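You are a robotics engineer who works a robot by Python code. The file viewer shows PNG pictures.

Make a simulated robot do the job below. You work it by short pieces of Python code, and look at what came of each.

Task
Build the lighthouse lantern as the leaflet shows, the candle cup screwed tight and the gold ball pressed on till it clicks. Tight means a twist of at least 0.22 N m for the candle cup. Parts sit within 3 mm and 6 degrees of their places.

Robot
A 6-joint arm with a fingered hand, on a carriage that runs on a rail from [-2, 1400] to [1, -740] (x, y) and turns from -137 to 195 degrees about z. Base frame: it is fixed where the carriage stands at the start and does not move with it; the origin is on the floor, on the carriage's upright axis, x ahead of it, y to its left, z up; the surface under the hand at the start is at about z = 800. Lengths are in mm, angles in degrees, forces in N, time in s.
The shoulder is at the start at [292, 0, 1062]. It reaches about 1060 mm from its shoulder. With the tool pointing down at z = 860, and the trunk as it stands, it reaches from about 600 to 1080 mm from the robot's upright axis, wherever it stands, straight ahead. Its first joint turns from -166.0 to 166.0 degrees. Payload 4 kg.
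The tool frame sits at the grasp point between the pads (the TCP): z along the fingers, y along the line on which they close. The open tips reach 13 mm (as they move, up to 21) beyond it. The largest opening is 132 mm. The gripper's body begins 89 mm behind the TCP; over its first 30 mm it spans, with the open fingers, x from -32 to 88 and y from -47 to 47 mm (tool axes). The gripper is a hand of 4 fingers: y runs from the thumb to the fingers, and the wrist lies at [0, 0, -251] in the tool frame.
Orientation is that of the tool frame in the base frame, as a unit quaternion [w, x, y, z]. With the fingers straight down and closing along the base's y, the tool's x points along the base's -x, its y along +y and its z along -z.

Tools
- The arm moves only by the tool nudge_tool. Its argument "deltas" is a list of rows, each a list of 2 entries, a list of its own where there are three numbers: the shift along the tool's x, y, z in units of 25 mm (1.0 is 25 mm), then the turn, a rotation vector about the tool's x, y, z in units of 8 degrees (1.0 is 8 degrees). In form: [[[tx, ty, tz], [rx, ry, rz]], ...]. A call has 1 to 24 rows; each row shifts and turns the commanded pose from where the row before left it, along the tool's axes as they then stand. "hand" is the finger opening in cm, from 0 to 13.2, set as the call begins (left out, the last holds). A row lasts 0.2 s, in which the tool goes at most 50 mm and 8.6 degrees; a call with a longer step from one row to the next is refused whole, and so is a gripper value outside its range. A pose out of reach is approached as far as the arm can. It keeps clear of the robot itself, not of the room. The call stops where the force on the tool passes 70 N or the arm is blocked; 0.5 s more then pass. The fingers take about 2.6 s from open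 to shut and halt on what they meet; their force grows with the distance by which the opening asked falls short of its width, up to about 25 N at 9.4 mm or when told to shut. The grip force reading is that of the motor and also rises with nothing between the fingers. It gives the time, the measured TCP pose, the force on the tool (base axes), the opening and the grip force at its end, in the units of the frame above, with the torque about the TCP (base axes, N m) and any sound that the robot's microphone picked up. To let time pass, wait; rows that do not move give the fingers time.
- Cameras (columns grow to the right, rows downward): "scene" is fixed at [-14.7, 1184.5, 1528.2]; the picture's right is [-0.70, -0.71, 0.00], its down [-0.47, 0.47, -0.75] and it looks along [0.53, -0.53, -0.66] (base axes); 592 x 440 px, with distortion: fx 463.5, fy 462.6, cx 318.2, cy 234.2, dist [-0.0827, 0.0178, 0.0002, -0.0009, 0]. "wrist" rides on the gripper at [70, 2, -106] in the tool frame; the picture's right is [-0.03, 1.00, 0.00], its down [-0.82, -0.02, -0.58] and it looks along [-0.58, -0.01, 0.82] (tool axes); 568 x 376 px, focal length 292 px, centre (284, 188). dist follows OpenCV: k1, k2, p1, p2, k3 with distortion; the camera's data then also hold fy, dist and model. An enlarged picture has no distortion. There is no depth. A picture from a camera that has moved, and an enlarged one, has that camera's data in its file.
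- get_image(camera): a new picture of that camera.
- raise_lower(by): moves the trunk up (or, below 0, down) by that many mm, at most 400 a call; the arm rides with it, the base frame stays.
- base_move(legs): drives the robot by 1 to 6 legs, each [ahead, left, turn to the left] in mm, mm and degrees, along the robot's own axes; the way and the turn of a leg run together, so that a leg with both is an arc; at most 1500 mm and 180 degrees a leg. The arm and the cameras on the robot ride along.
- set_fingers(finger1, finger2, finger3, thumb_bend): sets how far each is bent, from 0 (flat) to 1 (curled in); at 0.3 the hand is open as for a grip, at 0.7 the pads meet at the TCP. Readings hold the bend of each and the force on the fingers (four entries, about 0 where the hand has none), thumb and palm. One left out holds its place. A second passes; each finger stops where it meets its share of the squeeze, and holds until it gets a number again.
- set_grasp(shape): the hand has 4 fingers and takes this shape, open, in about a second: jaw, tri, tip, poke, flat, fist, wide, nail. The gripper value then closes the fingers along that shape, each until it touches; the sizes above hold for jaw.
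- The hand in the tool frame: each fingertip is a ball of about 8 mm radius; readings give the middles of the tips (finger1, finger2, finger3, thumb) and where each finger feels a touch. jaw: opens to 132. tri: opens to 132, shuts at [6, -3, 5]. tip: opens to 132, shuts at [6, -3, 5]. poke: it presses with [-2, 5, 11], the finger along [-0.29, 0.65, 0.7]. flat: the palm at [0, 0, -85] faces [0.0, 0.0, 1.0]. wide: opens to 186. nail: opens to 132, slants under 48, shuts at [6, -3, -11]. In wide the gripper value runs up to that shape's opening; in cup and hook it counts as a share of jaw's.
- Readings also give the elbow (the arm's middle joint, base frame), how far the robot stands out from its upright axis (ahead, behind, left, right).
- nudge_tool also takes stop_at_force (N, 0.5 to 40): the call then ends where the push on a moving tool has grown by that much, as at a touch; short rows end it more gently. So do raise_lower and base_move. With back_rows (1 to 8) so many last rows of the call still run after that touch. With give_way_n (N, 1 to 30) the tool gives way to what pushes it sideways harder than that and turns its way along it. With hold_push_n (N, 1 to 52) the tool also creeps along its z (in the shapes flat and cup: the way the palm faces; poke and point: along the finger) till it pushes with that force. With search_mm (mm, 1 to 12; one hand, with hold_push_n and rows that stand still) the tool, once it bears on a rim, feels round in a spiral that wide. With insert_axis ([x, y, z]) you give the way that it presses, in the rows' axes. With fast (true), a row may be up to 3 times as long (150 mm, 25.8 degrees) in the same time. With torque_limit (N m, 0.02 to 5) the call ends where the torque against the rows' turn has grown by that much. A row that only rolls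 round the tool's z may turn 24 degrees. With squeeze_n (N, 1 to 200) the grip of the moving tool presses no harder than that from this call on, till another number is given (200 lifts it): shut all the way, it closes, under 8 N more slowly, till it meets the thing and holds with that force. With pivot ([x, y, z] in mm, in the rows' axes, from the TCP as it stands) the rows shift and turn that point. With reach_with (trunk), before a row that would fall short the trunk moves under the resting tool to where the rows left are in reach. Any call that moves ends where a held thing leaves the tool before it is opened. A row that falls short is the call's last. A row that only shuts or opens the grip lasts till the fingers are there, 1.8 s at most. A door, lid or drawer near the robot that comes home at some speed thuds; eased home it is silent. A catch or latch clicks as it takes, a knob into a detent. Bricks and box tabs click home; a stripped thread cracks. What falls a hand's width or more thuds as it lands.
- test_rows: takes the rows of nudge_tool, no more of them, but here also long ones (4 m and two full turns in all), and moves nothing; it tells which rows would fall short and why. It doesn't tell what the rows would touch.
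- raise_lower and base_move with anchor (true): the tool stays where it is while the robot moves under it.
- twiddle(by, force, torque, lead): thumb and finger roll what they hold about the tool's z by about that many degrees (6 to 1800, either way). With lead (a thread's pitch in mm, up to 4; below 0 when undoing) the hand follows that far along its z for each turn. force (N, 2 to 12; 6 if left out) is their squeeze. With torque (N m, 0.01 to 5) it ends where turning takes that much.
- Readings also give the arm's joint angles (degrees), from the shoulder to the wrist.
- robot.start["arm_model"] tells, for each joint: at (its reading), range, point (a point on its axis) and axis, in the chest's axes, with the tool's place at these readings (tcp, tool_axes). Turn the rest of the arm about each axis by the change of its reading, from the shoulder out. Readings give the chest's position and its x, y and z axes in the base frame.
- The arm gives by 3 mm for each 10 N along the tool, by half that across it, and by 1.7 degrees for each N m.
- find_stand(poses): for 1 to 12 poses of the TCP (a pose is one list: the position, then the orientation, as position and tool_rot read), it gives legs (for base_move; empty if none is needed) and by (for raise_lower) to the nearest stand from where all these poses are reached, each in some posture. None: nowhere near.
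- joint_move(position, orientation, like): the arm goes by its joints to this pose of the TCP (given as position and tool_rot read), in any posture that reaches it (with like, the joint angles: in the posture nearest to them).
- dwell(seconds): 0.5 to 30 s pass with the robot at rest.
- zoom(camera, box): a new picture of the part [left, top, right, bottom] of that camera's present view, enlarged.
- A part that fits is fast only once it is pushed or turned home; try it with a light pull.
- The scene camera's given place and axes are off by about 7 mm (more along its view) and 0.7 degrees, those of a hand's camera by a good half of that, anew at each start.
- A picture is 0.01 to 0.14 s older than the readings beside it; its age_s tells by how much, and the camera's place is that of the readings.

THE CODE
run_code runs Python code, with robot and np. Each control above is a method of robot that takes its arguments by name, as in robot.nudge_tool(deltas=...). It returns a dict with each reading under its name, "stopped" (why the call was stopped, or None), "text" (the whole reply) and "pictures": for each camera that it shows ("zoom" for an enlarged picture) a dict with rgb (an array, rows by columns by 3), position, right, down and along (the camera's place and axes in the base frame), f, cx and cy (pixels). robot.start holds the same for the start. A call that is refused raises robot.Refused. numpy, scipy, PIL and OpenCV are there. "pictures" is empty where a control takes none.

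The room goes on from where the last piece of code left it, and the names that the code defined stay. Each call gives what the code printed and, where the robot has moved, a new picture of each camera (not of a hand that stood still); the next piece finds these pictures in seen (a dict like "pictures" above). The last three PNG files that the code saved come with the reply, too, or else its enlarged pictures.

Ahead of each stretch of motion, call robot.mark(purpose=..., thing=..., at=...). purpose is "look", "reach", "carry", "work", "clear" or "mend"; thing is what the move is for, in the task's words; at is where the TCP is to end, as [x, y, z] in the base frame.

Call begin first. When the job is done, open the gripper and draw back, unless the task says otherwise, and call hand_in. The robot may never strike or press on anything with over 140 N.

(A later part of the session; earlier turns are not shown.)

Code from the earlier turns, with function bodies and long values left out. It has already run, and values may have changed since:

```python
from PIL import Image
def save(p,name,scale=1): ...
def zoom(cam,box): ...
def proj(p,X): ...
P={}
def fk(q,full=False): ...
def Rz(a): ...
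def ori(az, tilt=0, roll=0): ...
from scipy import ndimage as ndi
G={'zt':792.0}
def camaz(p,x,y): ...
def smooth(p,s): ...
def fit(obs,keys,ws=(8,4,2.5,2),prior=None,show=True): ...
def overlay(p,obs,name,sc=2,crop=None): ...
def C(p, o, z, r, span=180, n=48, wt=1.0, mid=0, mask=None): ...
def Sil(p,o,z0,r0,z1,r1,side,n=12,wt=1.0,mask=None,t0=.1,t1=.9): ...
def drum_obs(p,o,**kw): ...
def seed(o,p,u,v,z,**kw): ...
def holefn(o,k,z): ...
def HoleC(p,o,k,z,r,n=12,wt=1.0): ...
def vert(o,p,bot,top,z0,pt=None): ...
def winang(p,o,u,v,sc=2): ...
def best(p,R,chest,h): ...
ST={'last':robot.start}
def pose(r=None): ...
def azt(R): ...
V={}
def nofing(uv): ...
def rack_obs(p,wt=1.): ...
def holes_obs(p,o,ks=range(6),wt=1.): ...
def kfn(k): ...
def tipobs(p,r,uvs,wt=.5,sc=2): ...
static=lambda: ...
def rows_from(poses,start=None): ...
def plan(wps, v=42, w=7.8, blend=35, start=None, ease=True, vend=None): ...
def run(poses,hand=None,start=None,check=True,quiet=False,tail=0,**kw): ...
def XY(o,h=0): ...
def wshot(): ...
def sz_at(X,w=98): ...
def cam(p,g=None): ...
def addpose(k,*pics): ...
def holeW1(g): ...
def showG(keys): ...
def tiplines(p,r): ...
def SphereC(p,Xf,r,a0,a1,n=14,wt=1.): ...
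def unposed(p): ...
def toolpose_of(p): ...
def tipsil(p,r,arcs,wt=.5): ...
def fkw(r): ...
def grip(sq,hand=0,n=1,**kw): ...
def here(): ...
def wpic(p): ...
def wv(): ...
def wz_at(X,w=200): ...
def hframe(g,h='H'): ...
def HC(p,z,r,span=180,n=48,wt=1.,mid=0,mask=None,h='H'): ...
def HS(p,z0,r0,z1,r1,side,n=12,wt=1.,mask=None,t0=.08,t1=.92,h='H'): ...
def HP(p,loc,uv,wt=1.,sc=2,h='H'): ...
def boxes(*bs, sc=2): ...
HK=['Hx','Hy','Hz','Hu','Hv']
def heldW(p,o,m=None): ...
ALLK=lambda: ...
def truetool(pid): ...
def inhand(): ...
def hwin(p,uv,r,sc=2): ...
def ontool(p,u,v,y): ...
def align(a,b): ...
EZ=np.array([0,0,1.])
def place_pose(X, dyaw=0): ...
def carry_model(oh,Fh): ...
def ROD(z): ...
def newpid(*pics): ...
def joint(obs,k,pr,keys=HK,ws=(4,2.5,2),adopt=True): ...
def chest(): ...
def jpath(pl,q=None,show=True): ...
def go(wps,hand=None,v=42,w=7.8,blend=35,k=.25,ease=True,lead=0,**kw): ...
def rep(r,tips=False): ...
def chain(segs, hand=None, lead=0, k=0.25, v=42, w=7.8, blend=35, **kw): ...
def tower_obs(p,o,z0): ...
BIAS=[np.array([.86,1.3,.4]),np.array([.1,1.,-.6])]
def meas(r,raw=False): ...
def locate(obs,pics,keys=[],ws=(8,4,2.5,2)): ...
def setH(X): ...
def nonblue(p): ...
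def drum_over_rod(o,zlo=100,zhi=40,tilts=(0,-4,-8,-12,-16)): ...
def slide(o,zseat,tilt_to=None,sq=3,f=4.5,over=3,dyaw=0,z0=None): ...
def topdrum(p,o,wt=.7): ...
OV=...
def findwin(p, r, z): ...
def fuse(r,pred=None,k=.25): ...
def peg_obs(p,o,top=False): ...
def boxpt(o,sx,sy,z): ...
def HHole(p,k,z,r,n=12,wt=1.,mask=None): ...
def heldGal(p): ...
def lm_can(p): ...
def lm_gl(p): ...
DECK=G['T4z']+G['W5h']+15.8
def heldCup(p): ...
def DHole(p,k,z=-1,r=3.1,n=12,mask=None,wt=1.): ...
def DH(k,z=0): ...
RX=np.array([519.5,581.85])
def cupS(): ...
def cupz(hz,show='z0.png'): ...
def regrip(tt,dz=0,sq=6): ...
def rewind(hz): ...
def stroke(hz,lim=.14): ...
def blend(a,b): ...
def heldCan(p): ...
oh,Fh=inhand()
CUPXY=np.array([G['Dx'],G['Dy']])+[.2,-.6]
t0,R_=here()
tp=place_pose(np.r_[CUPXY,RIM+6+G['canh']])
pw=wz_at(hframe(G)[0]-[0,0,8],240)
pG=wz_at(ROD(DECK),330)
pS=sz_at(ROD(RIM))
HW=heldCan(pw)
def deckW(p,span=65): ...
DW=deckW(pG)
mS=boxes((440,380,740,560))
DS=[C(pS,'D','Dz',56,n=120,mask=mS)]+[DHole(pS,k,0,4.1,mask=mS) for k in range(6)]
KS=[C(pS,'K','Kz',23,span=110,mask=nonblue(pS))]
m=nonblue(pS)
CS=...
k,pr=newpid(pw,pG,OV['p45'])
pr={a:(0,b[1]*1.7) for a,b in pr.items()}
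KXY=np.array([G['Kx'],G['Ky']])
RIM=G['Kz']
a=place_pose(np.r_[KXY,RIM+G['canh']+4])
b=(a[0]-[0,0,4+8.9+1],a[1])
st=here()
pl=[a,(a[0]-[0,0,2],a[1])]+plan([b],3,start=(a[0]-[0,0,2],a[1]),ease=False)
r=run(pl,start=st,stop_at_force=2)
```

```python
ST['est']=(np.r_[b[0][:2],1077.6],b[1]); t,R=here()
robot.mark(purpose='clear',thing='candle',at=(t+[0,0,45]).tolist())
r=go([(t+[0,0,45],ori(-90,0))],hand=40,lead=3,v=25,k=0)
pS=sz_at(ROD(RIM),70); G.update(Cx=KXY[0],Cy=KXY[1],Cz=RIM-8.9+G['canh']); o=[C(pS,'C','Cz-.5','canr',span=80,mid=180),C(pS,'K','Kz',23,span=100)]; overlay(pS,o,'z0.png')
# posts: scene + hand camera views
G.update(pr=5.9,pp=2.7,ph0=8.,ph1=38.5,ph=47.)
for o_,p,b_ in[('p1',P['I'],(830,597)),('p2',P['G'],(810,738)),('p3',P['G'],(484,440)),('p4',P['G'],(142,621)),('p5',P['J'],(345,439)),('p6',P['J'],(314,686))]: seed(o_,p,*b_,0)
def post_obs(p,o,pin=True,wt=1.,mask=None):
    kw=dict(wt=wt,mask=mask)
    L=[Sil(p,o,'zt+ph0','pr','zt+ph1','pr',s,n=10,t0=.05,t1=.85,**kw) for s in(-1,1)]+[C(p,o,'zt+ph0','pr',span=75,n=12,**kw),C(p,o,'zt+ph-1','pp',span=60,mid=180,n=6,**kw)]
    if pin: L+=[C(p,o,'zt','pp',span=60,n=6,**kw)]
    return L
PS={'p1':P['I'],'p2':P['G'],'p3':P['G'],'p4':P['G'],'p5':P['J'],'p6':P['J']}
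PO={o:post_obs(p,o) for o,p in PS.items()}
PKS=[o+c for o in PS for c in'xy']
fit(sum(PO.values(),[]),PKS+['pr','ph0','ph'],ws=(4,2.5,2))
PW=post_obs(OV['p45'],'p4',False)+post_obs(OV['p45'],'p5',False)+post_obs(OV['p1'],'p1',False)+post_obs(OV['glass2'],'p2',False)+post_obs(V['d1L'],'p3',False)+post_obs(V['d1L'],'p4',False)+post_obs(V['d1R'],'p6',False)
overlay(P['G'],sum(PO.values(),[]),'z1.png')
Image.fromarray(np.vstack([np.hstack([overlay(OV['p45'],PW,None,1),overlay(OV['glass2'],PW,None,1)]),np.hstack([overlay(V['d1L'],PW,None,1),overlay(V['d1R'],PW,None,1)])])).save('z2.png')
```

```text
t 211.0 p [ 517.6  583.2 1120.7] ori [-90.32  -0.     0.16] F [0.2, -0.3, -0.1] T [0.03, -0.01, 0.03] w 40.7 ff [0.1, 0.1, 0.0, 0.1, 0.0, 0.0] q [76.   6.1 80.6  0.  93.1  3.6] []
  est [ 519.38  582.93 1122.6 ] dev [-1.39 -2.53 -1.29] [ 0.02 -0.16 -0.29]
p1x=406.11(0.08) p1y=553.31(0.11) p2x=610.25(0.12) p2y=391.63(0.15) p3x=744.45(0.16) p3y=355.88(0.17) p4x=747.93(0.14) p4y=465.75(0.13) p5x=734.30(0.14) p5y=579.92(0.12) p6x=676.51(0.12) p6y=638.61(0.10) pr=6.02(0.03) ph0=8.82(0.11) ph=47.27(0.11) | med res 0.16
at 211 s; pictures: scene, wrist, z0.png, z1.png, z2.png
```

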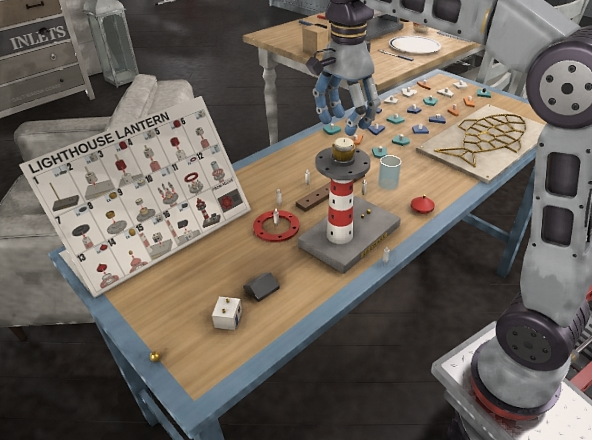

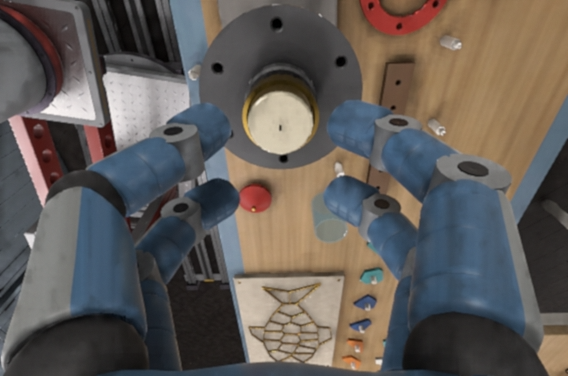

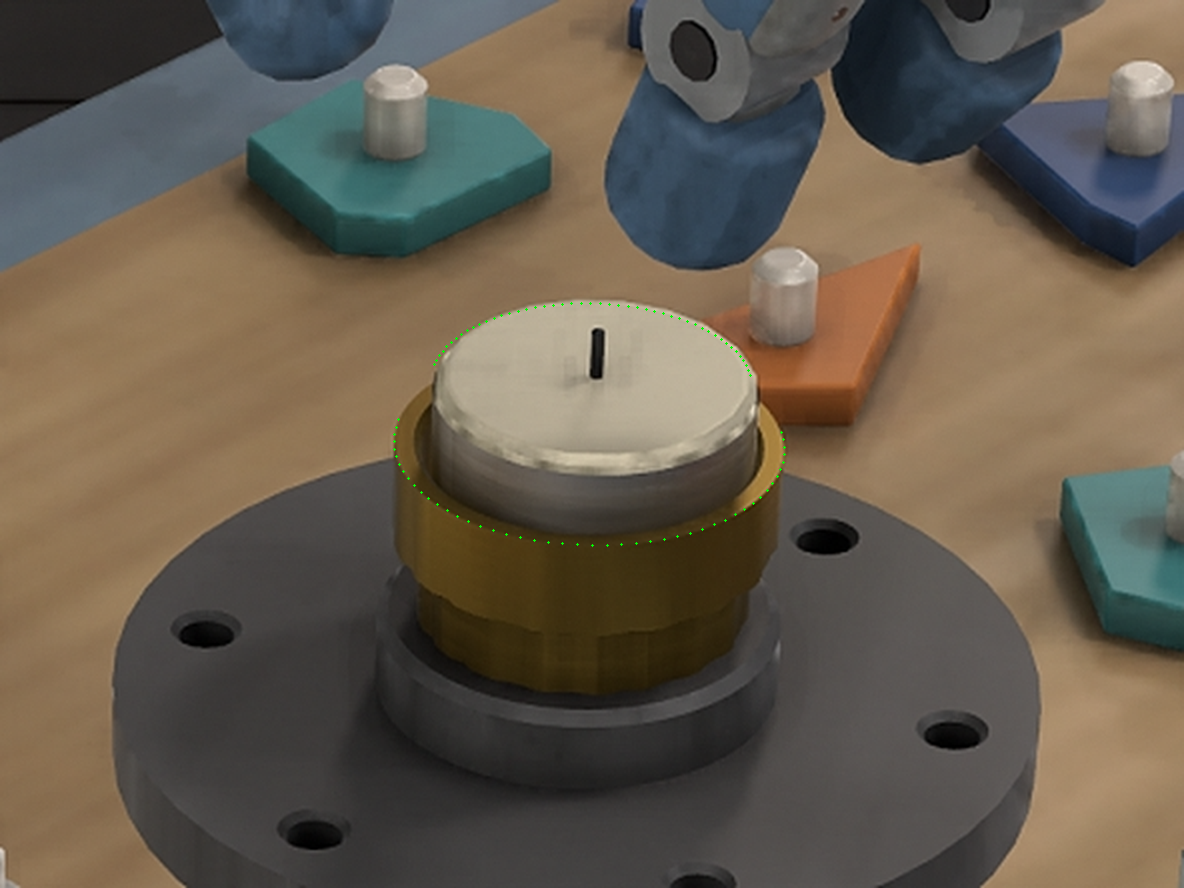

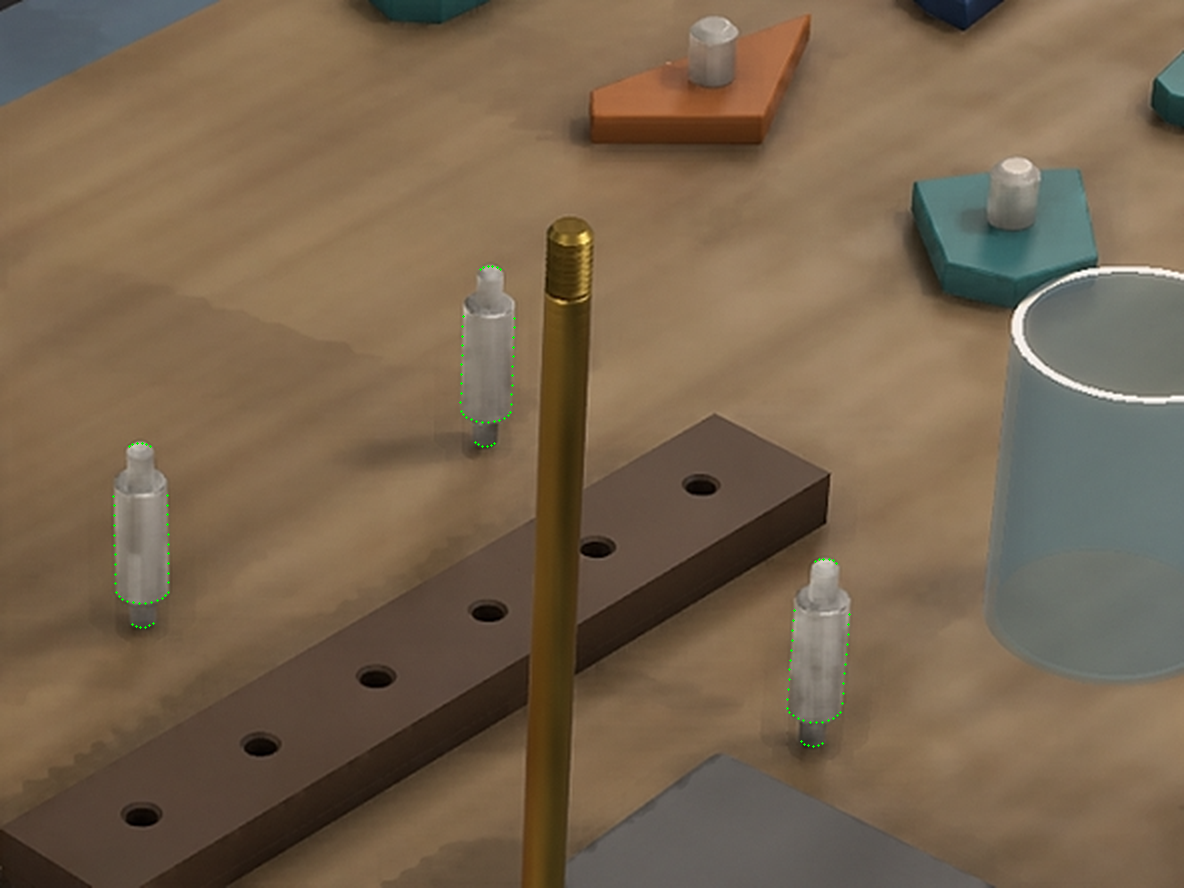

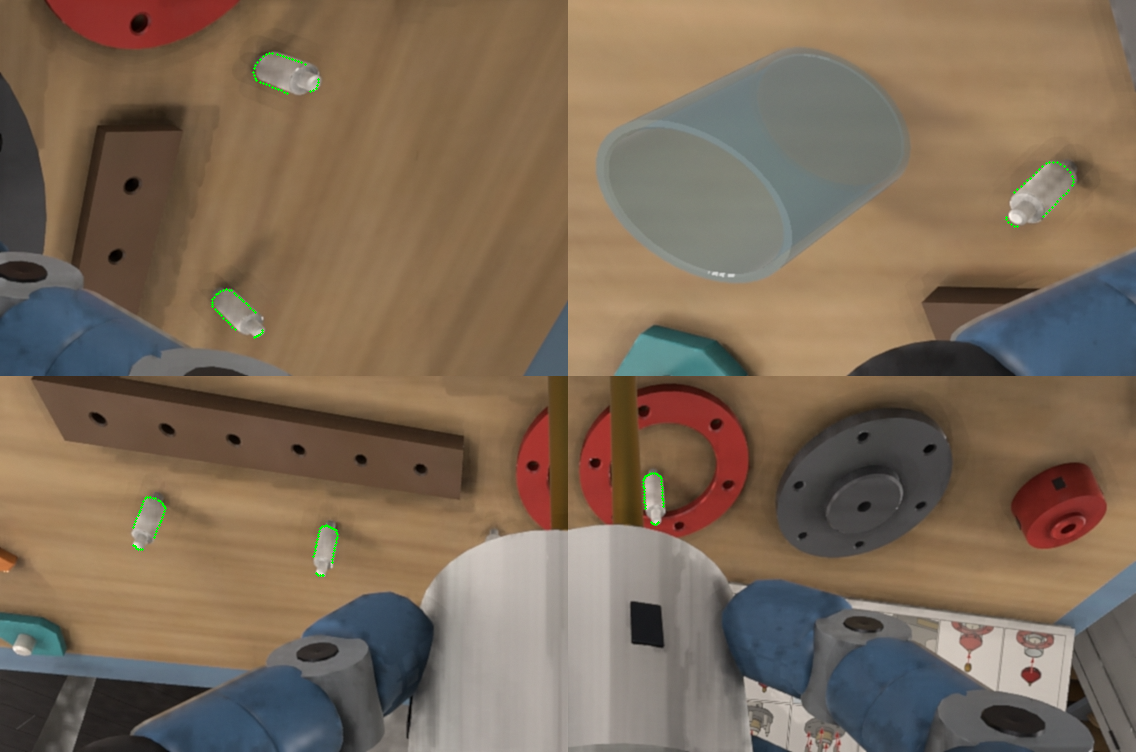

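```python
def towerdist(X,top=1070):
    X=np.atleast_2d(X); rr=np.hypot(X[:,0]-519.7,X[:,1]-581.7); out=np.full(len(X),1e9)
    for r_,z0,z1 in[(30,800,1015),(57,1012,1072)]+([(32,1072,top)] if top>1072 else []):
        out=np.minimum(out,np.hypot(np.maximum(rr-r_,0),np.maximum(np.maximum(z0-X[:,2],X[:,2]-z1),0)))
    return out
BODY=np.array([[x,y,z] for x in(-35,0,35) for y in(-47,0,47) for z in(-85,-110,-138)]+[[x,y,z] for x in(60,88) for y in(-14,14) for z in(-90,-120)]+[[-53,y,z] for y in(-13,13) for z in(-105,-138)]+[[x,y,z] for x in(-27,27) for y in(-62,62) for z in(-20,-50)],float)
def clear(p,R,q,c,h,top=1070):
    _,_,pts=fk(q,True); W=[Rz(h)@a+c for a in pts]; s=np.linspace(0,1,25)[:,None]
    fa=min(towerdist(W[3]+s*(W[4]-W[3]),top).min(),towerdist(W[2]+s*(W[3]-W[2]),top).min()-15)-45
    wr=towerdist(np.array(p)+np.outer(np.linspace(-251,-150,8),R[:,2]),top).min()-42
    bd=towerdist(np.array(p)+BODY@R.T,top).min()
    return np.array([fa,wr,bd])
c0,h0=chest()
TT=dict(p1=(XY('p1',36),-90),p2=(XY('p2',36),-30),p3=(XY('p3',36),-30),p4=(XY('p4',36),0),p5=(XY('p5',36),-90),p6=(XY('p6',36),-90),ring=(XY('ring',14),-90),glass=(XY('gl',65),0),cap=(np.array([462,335,820.]),0),ball=(np.array([540,1051,815.]),30),top=(ROD(1175),0))
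for dz,dy in[(0,0),(170,-27),(260,-55)]:
    c=c0+[dy*.19,dy,dz]; print(dz)
    for k,(p,az) in TT.items():
        q,e=best(p,ori(az,0),c,h0); print('  ',k,q.round(0),round(e,1),clear(p,ori(az,0),q,c,h0).round(0))
```

```text
0
   p1 [ 80.   1. 133.   0.  46.  -0.] 0.0 [17. 18. 22.]
   p2 [ 96.  28.  94.   0.  58. -77.] 0.0 [ 83. 112.  97.]
   p3 [ 95.  48.  58.   0.  74. -76.] 0.0 [ 67. 220. 182.]
   p4 [ 87.  44.  64.   0.  71. -97.] 0.0 [ 40. 157. 130.]
   p5 [77. 41. 70.  0. 69.  2.] 0.0 [ 26. 116. 117.]
   p6 [72. 34. 83. -0. 63.  8.] 0.0 [20. 68. 67.]
   ring [71. 35. 86. -0. 60.  8.] 0.0 [ 5. 65. 66.]
   glass [ 104.   28.   88.    0.   63. -115.] 0.0 [154. 185. 174.]
   cap [ 108.   15.  116.    0.   48. -119.] 0.0 [147. 154. 154.]
   ball [ 33.  45.  67.   0.  68. -74.] 0.0 [212. 371. 359.]
   top [ 76.   8.  69.  -0. 102. -87.] 0.0 [289. 211. 123.]
170
   p1 [ 75.  24. 140.   0.  16.   4.] 0.0 [17. 18. 22.]
   p2 [ 93.  41. 101.  -0.  38. -74.] 0.0 [101. 112.  97.]
   p3 [ 93.  57.  67.   0.  56. -74.] 0.0 [136. 220. 182.]
   p4 [ 84.  55.  71.  -0.  54. -95.] 0.0 [ 94. 157. 130.]
   p5 [75. 53. 75.  0. 52.  4.] 0.0 [ 64. 116. 117.]
   p6 [69. 47. 88. -0. 45. 10.] 0.0 [43. 68. 67.]
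   ring [69. 49. 89. -0. 42. 11.] 0.0 [30. 65. 66.]
   glass [ 101.   39.   98.    0.   42. -112.] 0.0 [178. 185. 174.]
   cap [ 105.   33.  123.    0.   24. -115.] 0.0 [151. 154. 154.]
   ball [ 32.  59.  66.  -0.  55. -73.] 0.0 [244. 371. 359.]
   top [ 73.   7.  97.   0.  76. -83.] 0.0 [309. 211. 123.]
260
   p1 [ 71.  39. 137.   0.   4.   8.] 0.0 [17. 18. 22.]
   p2 [ 90.  50. 100.  -0.  29. -71.] 0.0 [106. 112.  97.]
   p3 [ 91.  64.  66.  -0.  49. -72.] 0.0 [163. 220. 182.]
   p4 [ 82.  63.  70.   0.  47. -93.] 0.0 [110. 157. 130.]
   p5 [73. 62. 72.  0. 46.  7.] 0.0 [ 76. 116. 117.]
   p6 [67. 57. 85.  0. 39. 12.] 0.0 [50. 68. 67.]
   ring [66. 58. 85. -0. 37. 13.] 0.0 [37. 65. 66.]
   glass [  99.   48.   99.    0.   33. -109.] 0.0 [184. 185. 174.]
   cap [ 101.   44.  123.    0.   13. -112.] 0.0 [151. 154. 154.]
   ball [ 31.  70.  56.  -0.  53. -72.] 0.0 [245. 371. 359.]
   top [ 69.  12. 105.   0.  63. -80.] 0.0 [309. 211. 123.]
at 211 s; pictures: none, as the robot has not moved
```

```python
robot.mark(purpose='reach',thing='post',at=XY('p6',36).tolist())
r=rep(robot.raise_lower(by=160,anchor=True)); print(r['chest position'])
r=rep(robot.set_grasp(shape='tip'),True); print(r['bend'])
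t,R=here(); ST['est']=(meas(r)[0]+[1.4,2.5,1.3],R)
pG=wz_at(ROD(DECK),330); DW=deckW(pG); locate(DW,[pG],ws=(10,6,3,2)); BIAS.pop(); overlay(pG,DW,'z0.png',sc=1)
save(sz_at(here()[0]+[0,0,25],110),'z1.png',2)
```

```text
t 214.0 p [ 517.8  583.2 1120.2] ori [-90.32  -0.     0.16] F [0.2, -0.2, -0.1] T [-0.01, 0.0, 0.0] w 40.7 ff [0.0, 0.1, 0.0, 0.1, 0.0, 0.1] q [ 73.    8.1 102.5   0.   69.3   6.5] []
[54.0, 531.5, 1053.1]
t 214.9 p [ 517.8  583.  1120.7] ori [-90.32  -0.     0.16] F [0.1, -0.9, -0.4] T [0.0, 0.03, 0.02] w 122.8 ff [0.1, 0.0, 0.0, 0.0, 0.0, 0.0] q [ 73.    8.  102.5   0.   69.4   6.5] []
  tips [[18.2, 72.6, 5.2], [-18.1, 72.8, 4.6], [-18.4, -73.0, 4.4], [19.1, -72.9, 5.1]] touch None
[0.31, 0.31, 0.3, 0.33]
v33_0=0.69(0.46) v33_1=-0.55(0.40) v33_2=-0.38(0.26) v33_3=-0.03(0.11) v33_4=-0.06(0.12) v33_5=-0.15(0.08) | med res 0.26
  bias [-2.61 -0.26 -1.63] est [ 520.17  582.09 1122.26] [-90.22   0.02   0.1 ]
at 215 s; pictures: scene, wrist, z0.png, z1.png
```

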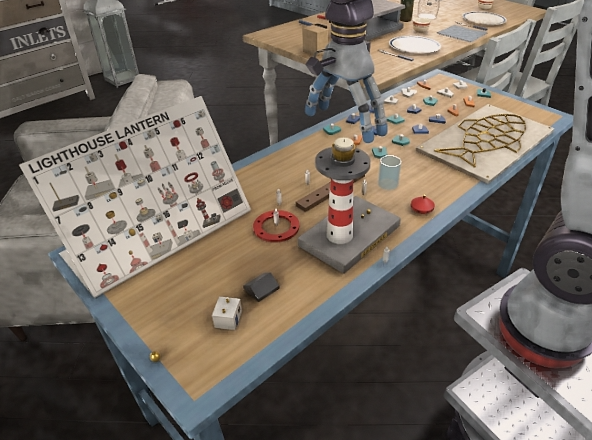

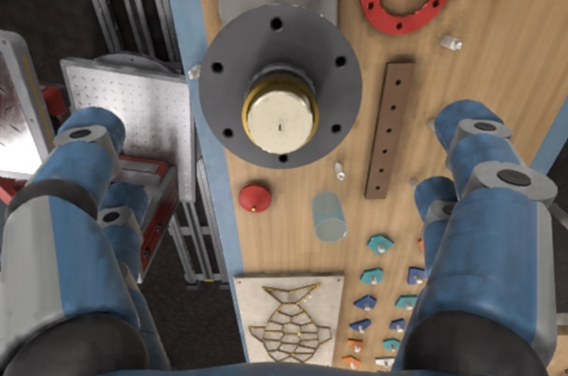

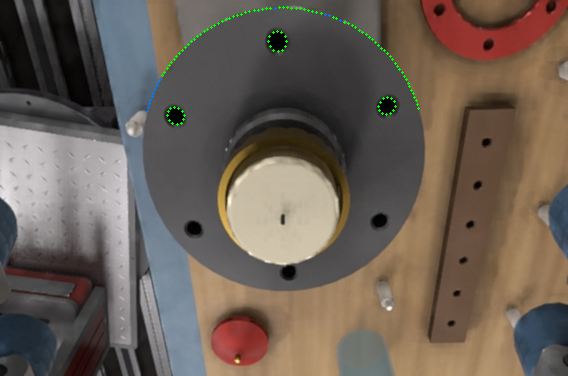

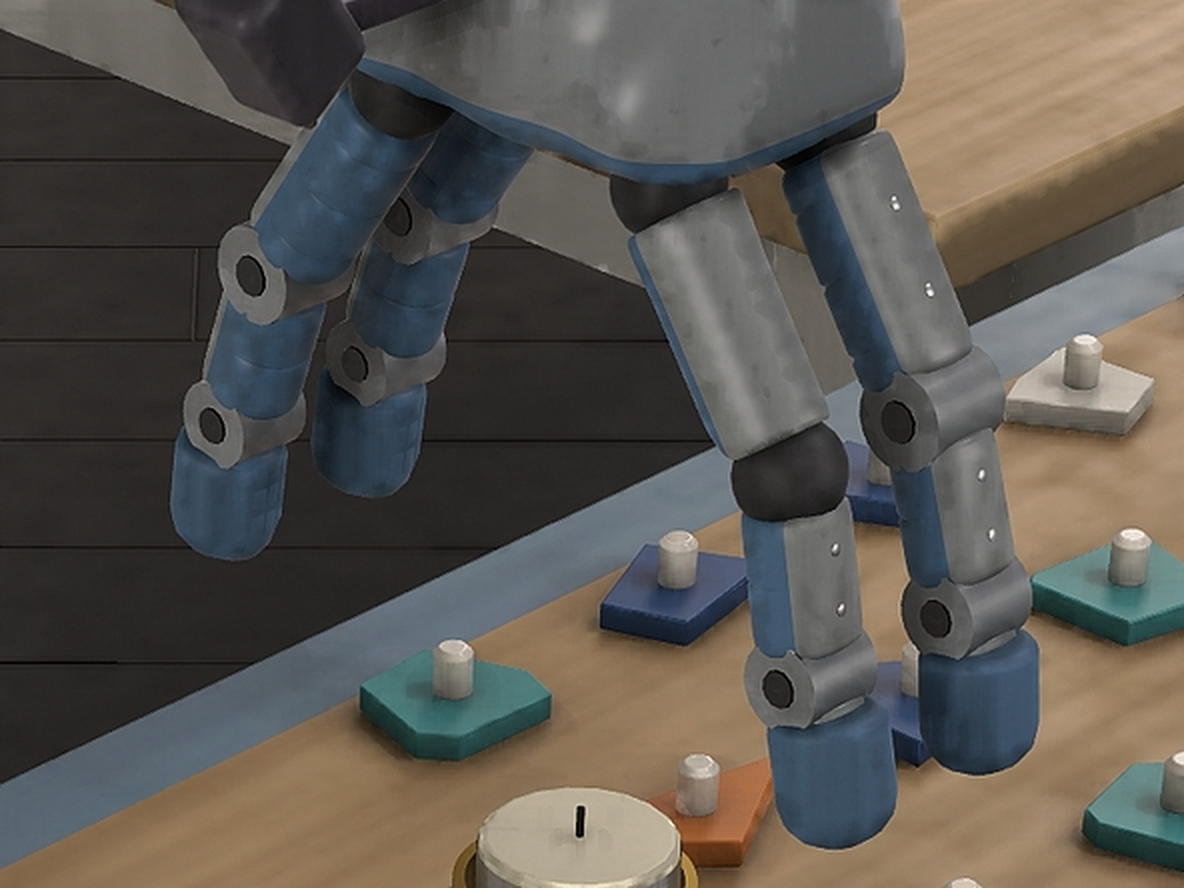

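```python
def check(pl,top=1070):
    c,h=chest(); o=jpath(pl); cl=np.array([clear(p,R,q[:6],c,h,top) for (p,R),q in zip(pl,o)]); print('   clearance forearm,wrist,hand',cl.min(0).round(0),'at rows',cl.argmin(0)); return cl
t,R=here(); Rg=ori(-89,0); PIN=np.array([6.,-3,5]); g_=XY('p6',29)-Rg@PIN
wps=[(np.array([680,640,1122.]),Rg),(g_+[0,0,42],Rg)]
check(plan(wps,start=here()))
robot.mark(purpose='reach',thing='post',at=g_.tolist())
r=go(wps,hand=26,k=.3); print(r['fingertips'],r['bend'])
save(sz_at(here()[0]+[0,0,0],90),'z1.png',2)
pw=wz_at(XY('p6',40),200); overlay(pw,post_obs(pw,'p6'),'z0.png')
```

```text
end [70. 43. 87. -0. 50.  8.  0.] min|J6| 50.0 J5 -0.0 0.0 J7 7.0 9.0 max step [1. 6. 9. 0. 5. 1.] err 0.0 rows 12
   clearance forearm,wrist,hand [68. 69. 45.] at rows [11 11  7]
t 217.9 p [674.6 634.7 874.3] ori [-88.7   -0.24   0.08] F [-0.1, -0.4, 0.0] T [-0.02, 0.0, 0.0] w 25.3 ff [0.0, 0.0, 0.0, 0.1, 0.0, 0.0] q [69.9 42.6 87.7  0.3 49.7  7.9] []
  est [678.71 632.62 874.82] dev [-3.02 -0.12 -0.06] [ 0.25 -0.02  0.25]
[[17.8, 21.8, 5.0], [-18.1, 20.7, 5.0], [-17.8, -21.4, 4.9], [18.6, -21.1, 6.4]] [0.62, 0.62, 0.62, 0.63]
at 218 s; pictures: scene, wrist, z1.png, z0.png
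```

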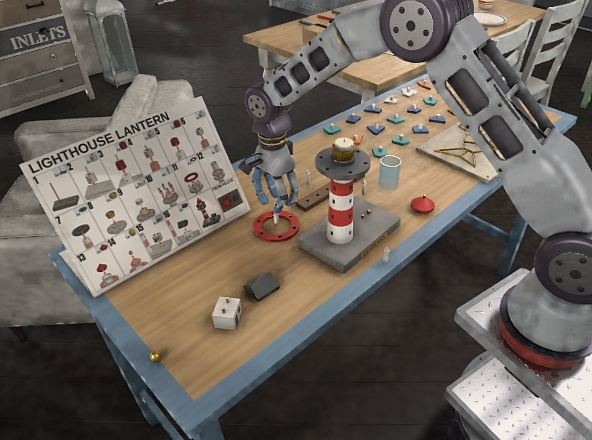

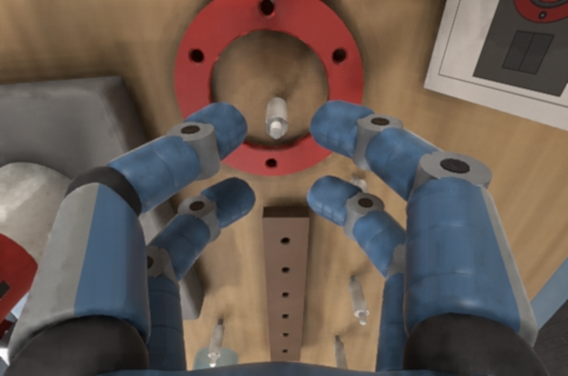

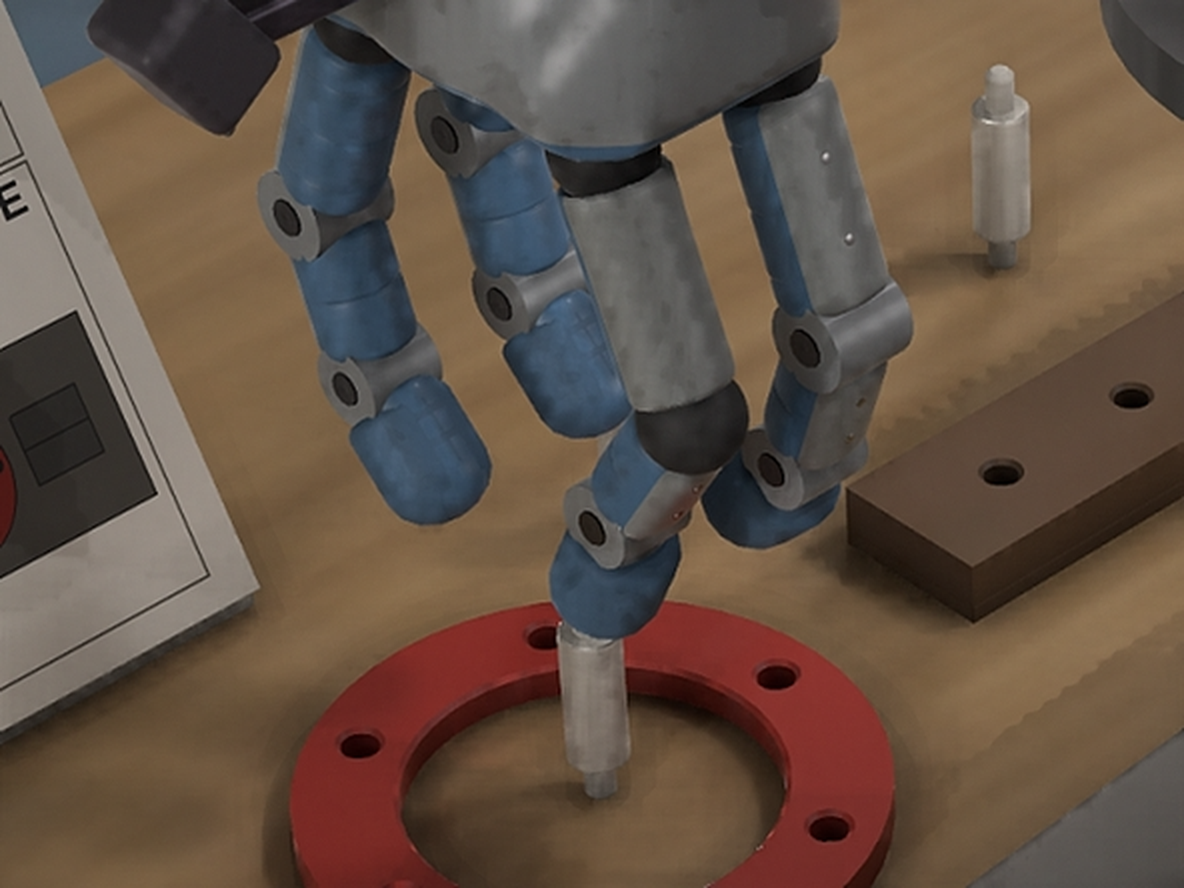

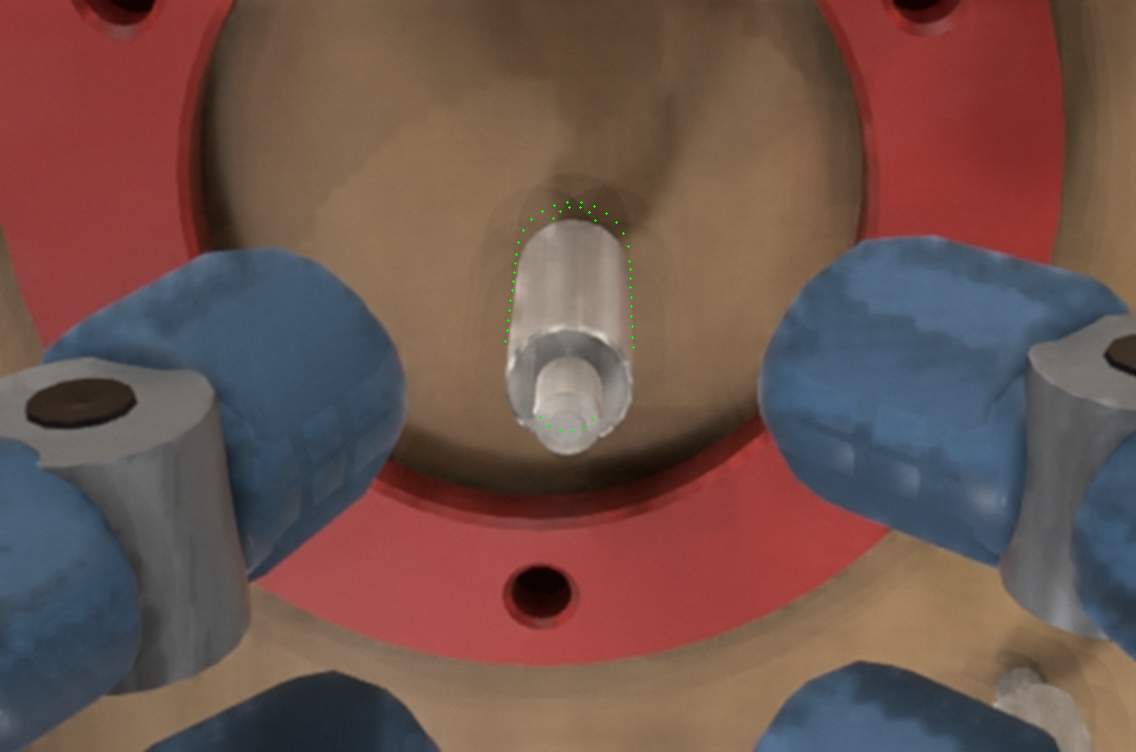

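```python
PIN=np.array([18.2,0,5.])
def postW(p,o,mask=None):
    kw=dict(mask=mask)
    return [Sil(p,o,'zt+ph0','pr','zt+ph1','pr',s,n=12,t0=.05,t1=.9,**kw) for s in(-1,1)]+[C(p,o,'zt+ph0','pr',span=75,n=14,**kw),C(p,o,'zt+ph-1','pp',span=60,mid=180,n=8,**kw)]
t,R=here(); ST['est']=(t+[0,2.4,0],R)
pw=wz_at(XY('p6',35),130); pR=wz_at(XY('ring',8),290); m=nonblue(pR)
ob=postW(pw,'p6')+[C(pR,'ring','zt+ringh','ringr',n=90,mask=m)]+[HoleC(pR,'ring',k,'zt+ringh-1',3.1) for k in(0,2,4,5)]
k,pr=newpid(pw,pR); pr={a:(0,b[1]*1.7) for a,b in pr.items()}
fit(ob,list(pr)+['p6x','p6y'],ws=(8,5,3,2),prior=dict(pr,p6x=(G['p6x'],.5),p6y=(G['p6y'],.5))); ST['est']=truetool(k); print(here()[0],azt(here()[1]))
overlay(pw,ob,'z0.png',sc=1); overlay(pR,ob,'z1.png',sc=1)
g_=XY('p6',30)-Rg@PIN
r=go([(g_+[0,0,24],Rg),(g_,Rg)],v=15,blend=5,k=0)
pw=wz_at(XY('p6',28),150); overlay(pw,postW(pw,'p6'),'z2.png')
```

```text
v34_0=-0.76(0.30) v34_1=0.98(0.27) v34_2=-0.54(0.14) v34_3=-0.35(0.08) v34_4=0.04(0.09) v34_5=0.07(0.11) p6x=675.72(0.06) p6y=639.05(0.07) | med res 0.26
[677.95 635.35 874.71] [-88.87   0.29  -0.05]
t 219.3 p [675.2 620.1 832.5] ori [-88.7   -0.24   0.08] F [-0.8, 0.5, 0.3] T [0.02, 0.01, 0.01] w 25.5 ff [0.0, 0.0, 0.0, 0.0, 0.0, 0.0] q [71.4 45.6 89.1  0.3 45.2  6.5] []
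  est [676.03 620.85 833.83] dev [ 0.16 -3.38 -0.21] [ 0.21 -0.05  0.29]
at 219 s; pictures: scene, wrist, z0.png, z1.png, z2.png
```

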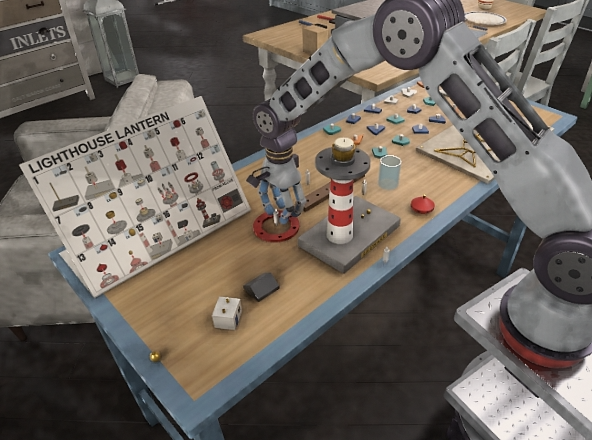

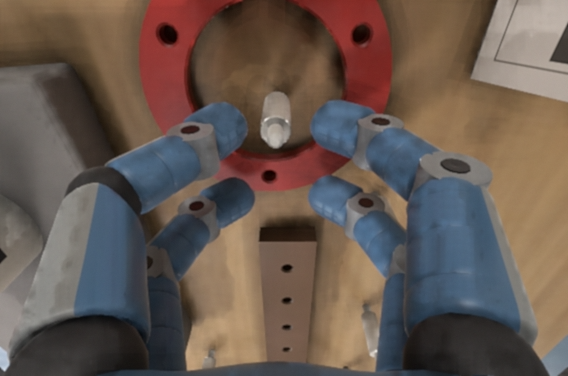

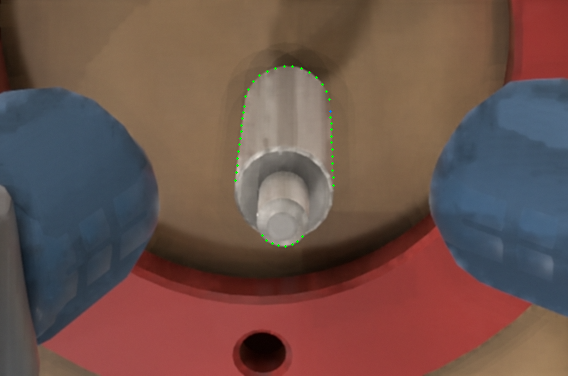

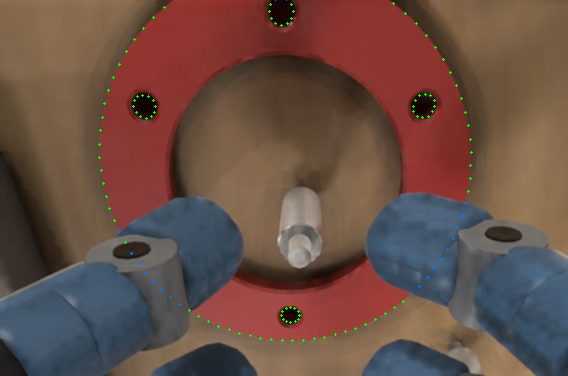

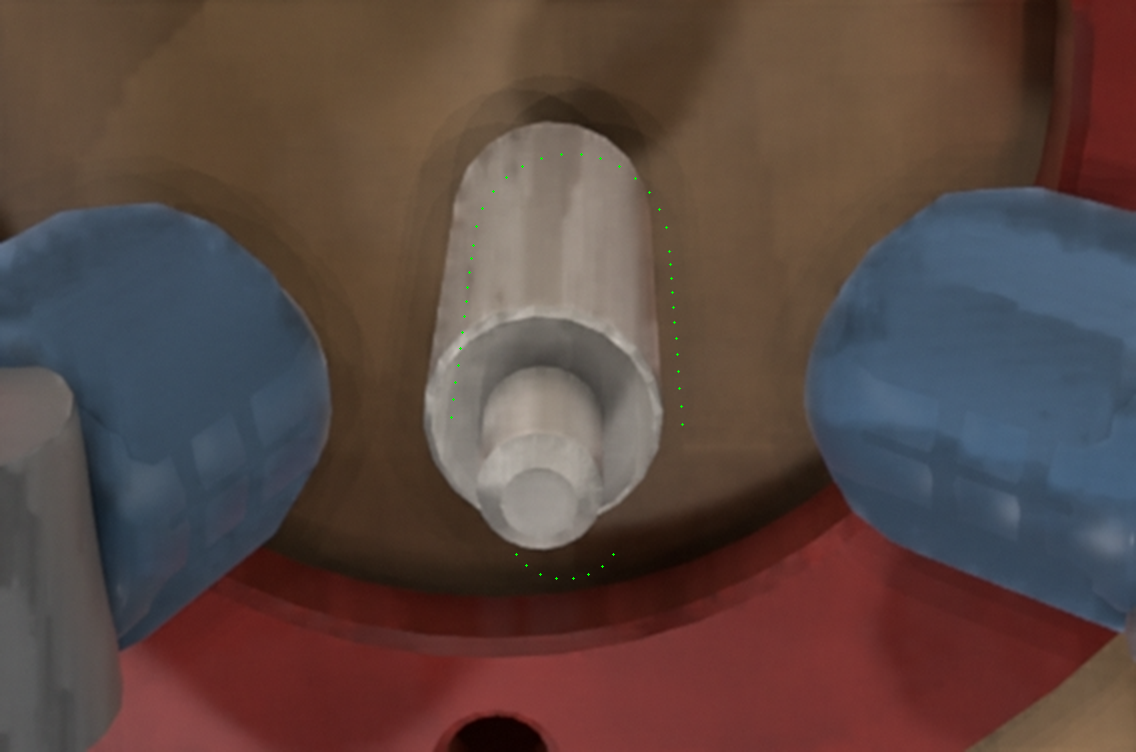

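```python
def postW(p,o,mask=None):
    kw=dict(mask=mask)
    return [Sil(p,o,'zt+ph0','pr','zt+ph1','pr',s,n=12,t0=.05,t1=.9,**kw) for s in(-1,1)]+[C(p,o,'zt+ph0','pr',span=75,n=14,**kw),C(p,o,'zt+ph-1.4','pp',span=60,mid=180,n=8,**kw),C(p,o,'zt+ph1','pr',span=70,n=14,**kw)]
def coarse(obs,keys,R,rng=4,step=1.):
    # grid search over a sideways shift of the given x,y keys for the best edge support
    best=None; x0=[G[k] for k in keys]; p=obs[0].p
    for o in obs:
        if 'gm' not in o.p:
            im=smooth(o.p,2.0); o.p['gm']=(np.stack([ndi.sobel(im[...,c],1) for c in range(3)],-1),np.stack([ndi.sobel(im[...,c],0) for c in range(3)],-1))
        o.snap(2)
    for a in np.arange(-rng,rng+.01,step):
        for b in np.arange(-rng,rng+.01,step):
            g=dict(G); g[keys[0]]=x0[0]+a; g[keys[1]]=x0[1]+b; sc=0; cs={}
            for o in obs:
                c=cs.setdefault(id(o.p),cam(o.p,g)); uv=proj(c,o.fn(g,c,o.t)); gx,gy=o.p['gm']; H,W=gx.shape[:2]
                i=np.clip(uv[:,1].astype(int),0,H-1); j=np.clip(uv[:,0].astype(int),0,W-1)
                v=np.linalg.norm(gx[i,j]*o.n[:,:1]+gy[i,j]*o.n[:,1:],axis=-1)
                if o.mask is not None: v=v*o.mask(uv)
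                sc+=np.sqrt(v).sum()
            if best is None or sc>best[0]: best=(sc,a,b)
    G[keys[0]]=x0[0]+best[1]; G[keys[1]]=x0[1]+best[2]; return best[1:]
def see_post(o,name='z0.png',rng=3.5):
    pw=wz_at(XY(o,30),150); ob=postW(pw,o,nonblue(pw)); k,pr=newpid(pw)
    coarse(ob,[k+'_0',k+'_1'],None,rng,.5)
    for i in(0,1): pr[f'{k}_{i}']=(0,4)
    pr[k+'_2']=(0,.6)
    fit(ob,list(pr),ws=(5,3,2),prior=pr,show=False); ST['est']=truetool(k); t,R=here()
    d=R.T@(XY(o,30)-t)-PIN; print('post from pinch (tool axes)',d,'shift',[round(G[f'{k}_{i}'],2) for i in range(3)]); overlay(pw,ob,name,sc=1); return d
G['pp']=2.8
d=see_post('p6')
r=go([(XY('p6',30)-Rg@PIN,Rg)],k=0,tail=1)
d=see_post('p6','z1.png')
```

```text
post from pinch (tool axes) [ 1.78 -1.12 -0.26] shift [1.32, -0.6, -0.81]
t 219.9 p [672.8 621.5 832.5] ori [-88.7   -1.05   0.09] F [0.1, 0.1, 0.2] T [-0.01, -0.02, 0.01] w 25.5 ff [0.0, 0.1, 0.0, 0.0, 0.1, 0.1] q [71.4 45.4 89.6  1.3 44.8  5.7] []
  est [676.03 620.85 833.83] dev [-1.81 -1.72 -0.58] [ 1.   -0.03  0.26]
post from pinch (tool axes) [-0.65  0.58 -0.04] shift [-0.55, 0.91, -0.26]
at 220 s; pictures: scene, wrist, z0.png, z1.png
```

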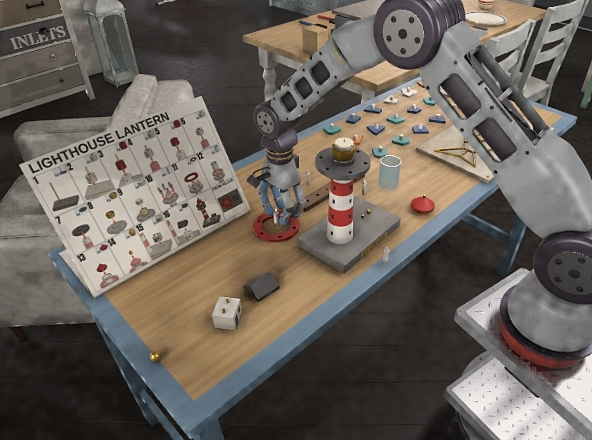

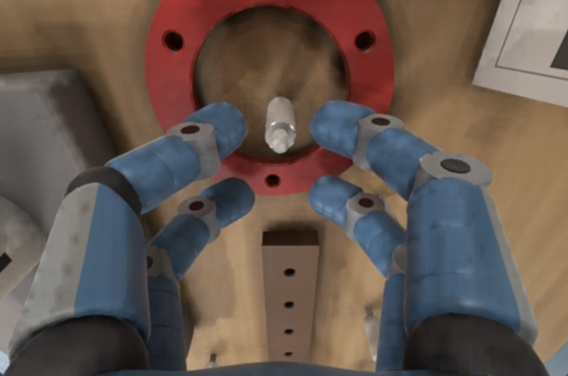

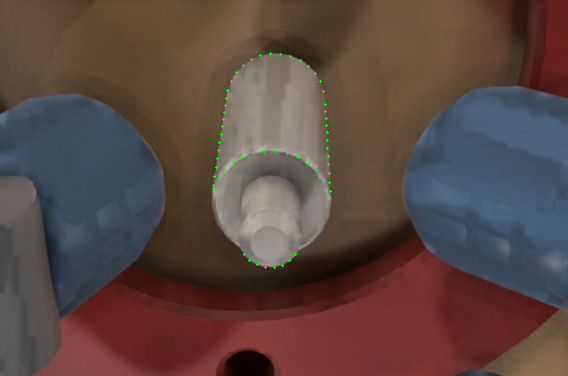

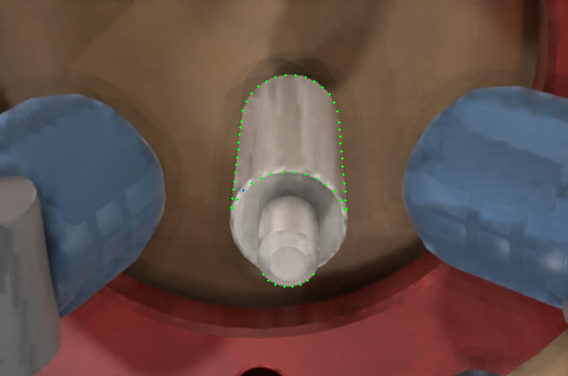

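```python
import re, ast
def dry(d):
    t=robot.test_rows(deltas=[[(np.array(d)/25).tolist(),[0,0,0]]])['text']
    return np.array(ast.literal_eval(re.search(r'\[\[.*\]\]',t).group(0))).mean(0),t
for d in([0,0,0],[0,0,0],[0,0,-200],[150,0,0],[0,-150,0],[0,0,-1000]): print(d,*dry(d))
```

```text
[0, 0, 0] [673.5  621.25 827.75] every row is in reach
fingertips at the last pose, as now bent (base frame): [[694.0, 639.0, 828.0], [695.0, 603.0, 828.0], [653.0, 603.0, 828.0], [652.0, 640.0, 827.0]]
[0, 0, 0] [673.5  621.25 827.75] every row is in reach
fingertips at the last pose, as now bent (base frame): [[694.0, 639.0, 828.0], [695.0, 603.0, 828.0], [653.0, 603.0, 828.0], [652.0, 640.0, 827.0]]
[0, 0, -200] [ 673.    617.75 1027.75] every row is in reach
fingertips at the last pose, as now bent (base frame): [[694.0, 636.0, 1028.0], [694.0, 600.0, 1028.0], [652.0, 599.0, 1028.0], [652.0, 636.0, 1027.0]]
[150, 0, 0] [671.   771.25 830.25] every row is in reach
fingertips at the last pose, as now bent (base frame): [[692.0, 789.0, 831.0], [692.0, 753.0, 830.0], [650.0, 753.0, 830.0], [650.0, 790.0, 830.0]]
[0, -150, 0] [523.5  618.75 827.75] every row is in reach
fingertips at the last pose, as now bent (base frame): [[544.0, 637.0, 828.0], [545.0, 601.0, 828.0], [503.0, 600.0, 828.0], [502.0, 637.0, 827.0]]
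[0, 0, -1000] [ 672.5   604.5  1827.75] would fall short: row 1 (row 1: joint 5 at its end (1 is at the shoulder); short by 529.0 mm and 0.0 degrees; no clear posture reaches the last pose from here; with reach_with the robot looks for a place from which the rows are in reach)
fingertips at the last pose, as now bent (base frame): [[693.0, 622.0, 1828.0], [694.0, 587.0, 1828.0], [652.0, 586.0, 1828.0], [651.0, 623.0, 1827.0]]
at 220 s; pictures: scene, wrist
```

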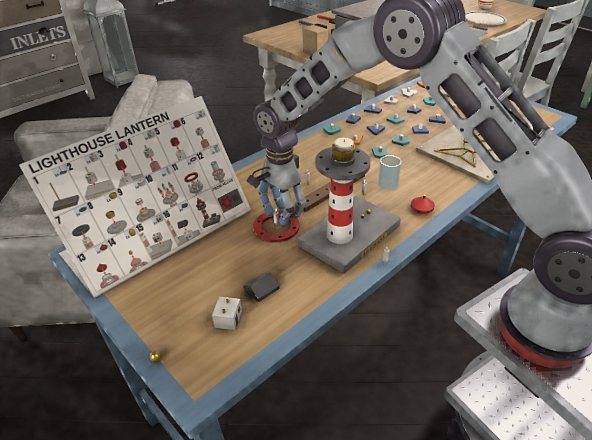

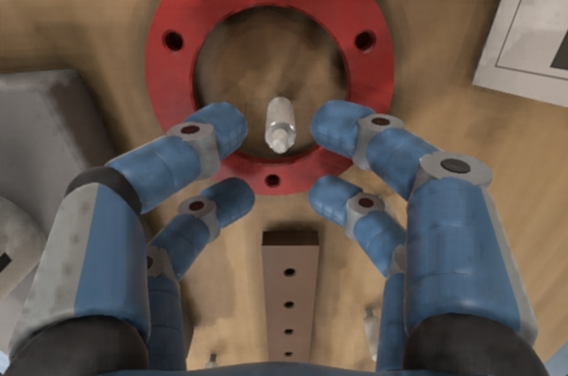

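```python
def cmd():
    a=dry([0,0,0])[0]; X=(dry([1900,0,0])[0]-dry([-1900,0,0])[0]); Zv=(dry([0,0,1900])[0]-dry([0,0,-1900])[0])
    Zv/=np.linalg.norm(Zv); X-=Zv*(X@Zv); X/=np.linalg.norm(X); R=np.array([X,np.cross(Zv,X),Zv]).T
    return a-R@np.mean(ST['last']['fingertips'],0),R
ST['cmd']=cmd(); print(ST['cmd'][0],azt(ST['cmd'][1]),here()[0]-ST['cmd'][0])
E0=np.array([1.5,-.5,.8])
def start(): return ST['est'][0].copy(),ST['cmd'][1].copy()
def after(r,pl,far,e=None):
    ST['cmd']=cmd()
    if r['stopped'] or far: ST['est']=(ST['cmd'][0]+(E0 if e is None else e),ST['cmd'][1])
    else: ST['est']=(pl[-1][0].copy(),ST['cmd'][1])
def go(wps,hand=None,v=42,w=7.8,blend=35,ease=True,lead=0,pre=[],e=None,k=None,**kw):
    st=start(); e_=st[0]-ST['cmd'][0]; far=np.linalg.norm(wps[-1][0]-st[0])>90
    if far:
        e=E0 if e is None else e; n=len(wps); wps=[(np.array(p)+(e_-e)*(i>0 or n==1),R) for i,(p,R) in enumerate(wps)]
    else: e=e_
    pl=[st]*lead+pre+plan(wps,v,w,blend,start=pre[-1] if pre else st,ease=ease); r=run(pl,hand,start=st,**kw)
    after(r,pl,far,e); print('  est',ST['est'][0],azt(ST['est'][1]),'reading-cmd',pose()[0]-ST['cmd'][0]); return r
def place_pose(X,dyaw=0,upright=True):
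    t,R=here(); o,F=hframe(G); Q=Rz(dyaw)@(align(F[:,2],EZ) if upright else np.eye(3)); return np.array(X)+Q@(t-o),Q@ST['cmd'][1]
r=grip(4,n=2)
def heldPost(p,scene=False):
    m=nonblue(p); h0,h1,h=G['ph0'],G['ph1'],G['ph']
    return [HS(p,h0,6,h1,6,s,n=16,mask=m,t0=.03,t1=.97) for s in(-1,1)]+[HC(p,h0,6,span=75,n=14,mask=m),HC(p,h-1.4,2.8,span=60,mid=180,n=8,mask=m),HC(p,h1,6,span=70,n=14,mask=m)]+([HC(p,0,2.5,span=60,n=6,mask=m),HS(p,0,2.8,h0,2.8,1,n=3,t0=.15,t1=.5,mask=m),HS(p,0,2.8,h0,2.8,-1,n=3,t0=.15,t1=.5,mask=m)] if scene else [])
setH(XY('p6')); pw=wz_at(XY('p6',30),150); pS=sz_at(XY('p6',30),60)
HW=heldPost(pw); overlay(pw,HW,'z0.png'); overlay(pS,heldPost(pS,True),'z1.png')
```

```text
Traceback (most recent call last):
  File "code95", line 6, in <module>
    ST['cmd']=cmd(); print(ST['cmd'][0],azt(ST['cmd'][1]),here()[0]-ST['cmd'][0])
              ~~~^^
  File "code95", line 3, in cmd
    a=dry([0,0,0])[0]; X=(dry([1900,0,0])[0]-dry([-1900,0,0])[0]); Zv=(dry([0,0,1900])[0]-dry([0,0,-1900])[0])
                          ~~~^^^^^^^^^^^^
  File "code94", line 4, in dry
    t=robot.test_rows(deltas=[[(np.array(d)/25).tolist(),[0,0,0]]])['text']
      ~~~~~~~~~~~~~~~^^^^^^^^^^^^^^^^^^^^^^^^^^^^^^^^^^^^^^^^^^^^^^
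Refused: 76.0 is not a number from -60 to 60
at 220 s; pictures: scene, wrist
```

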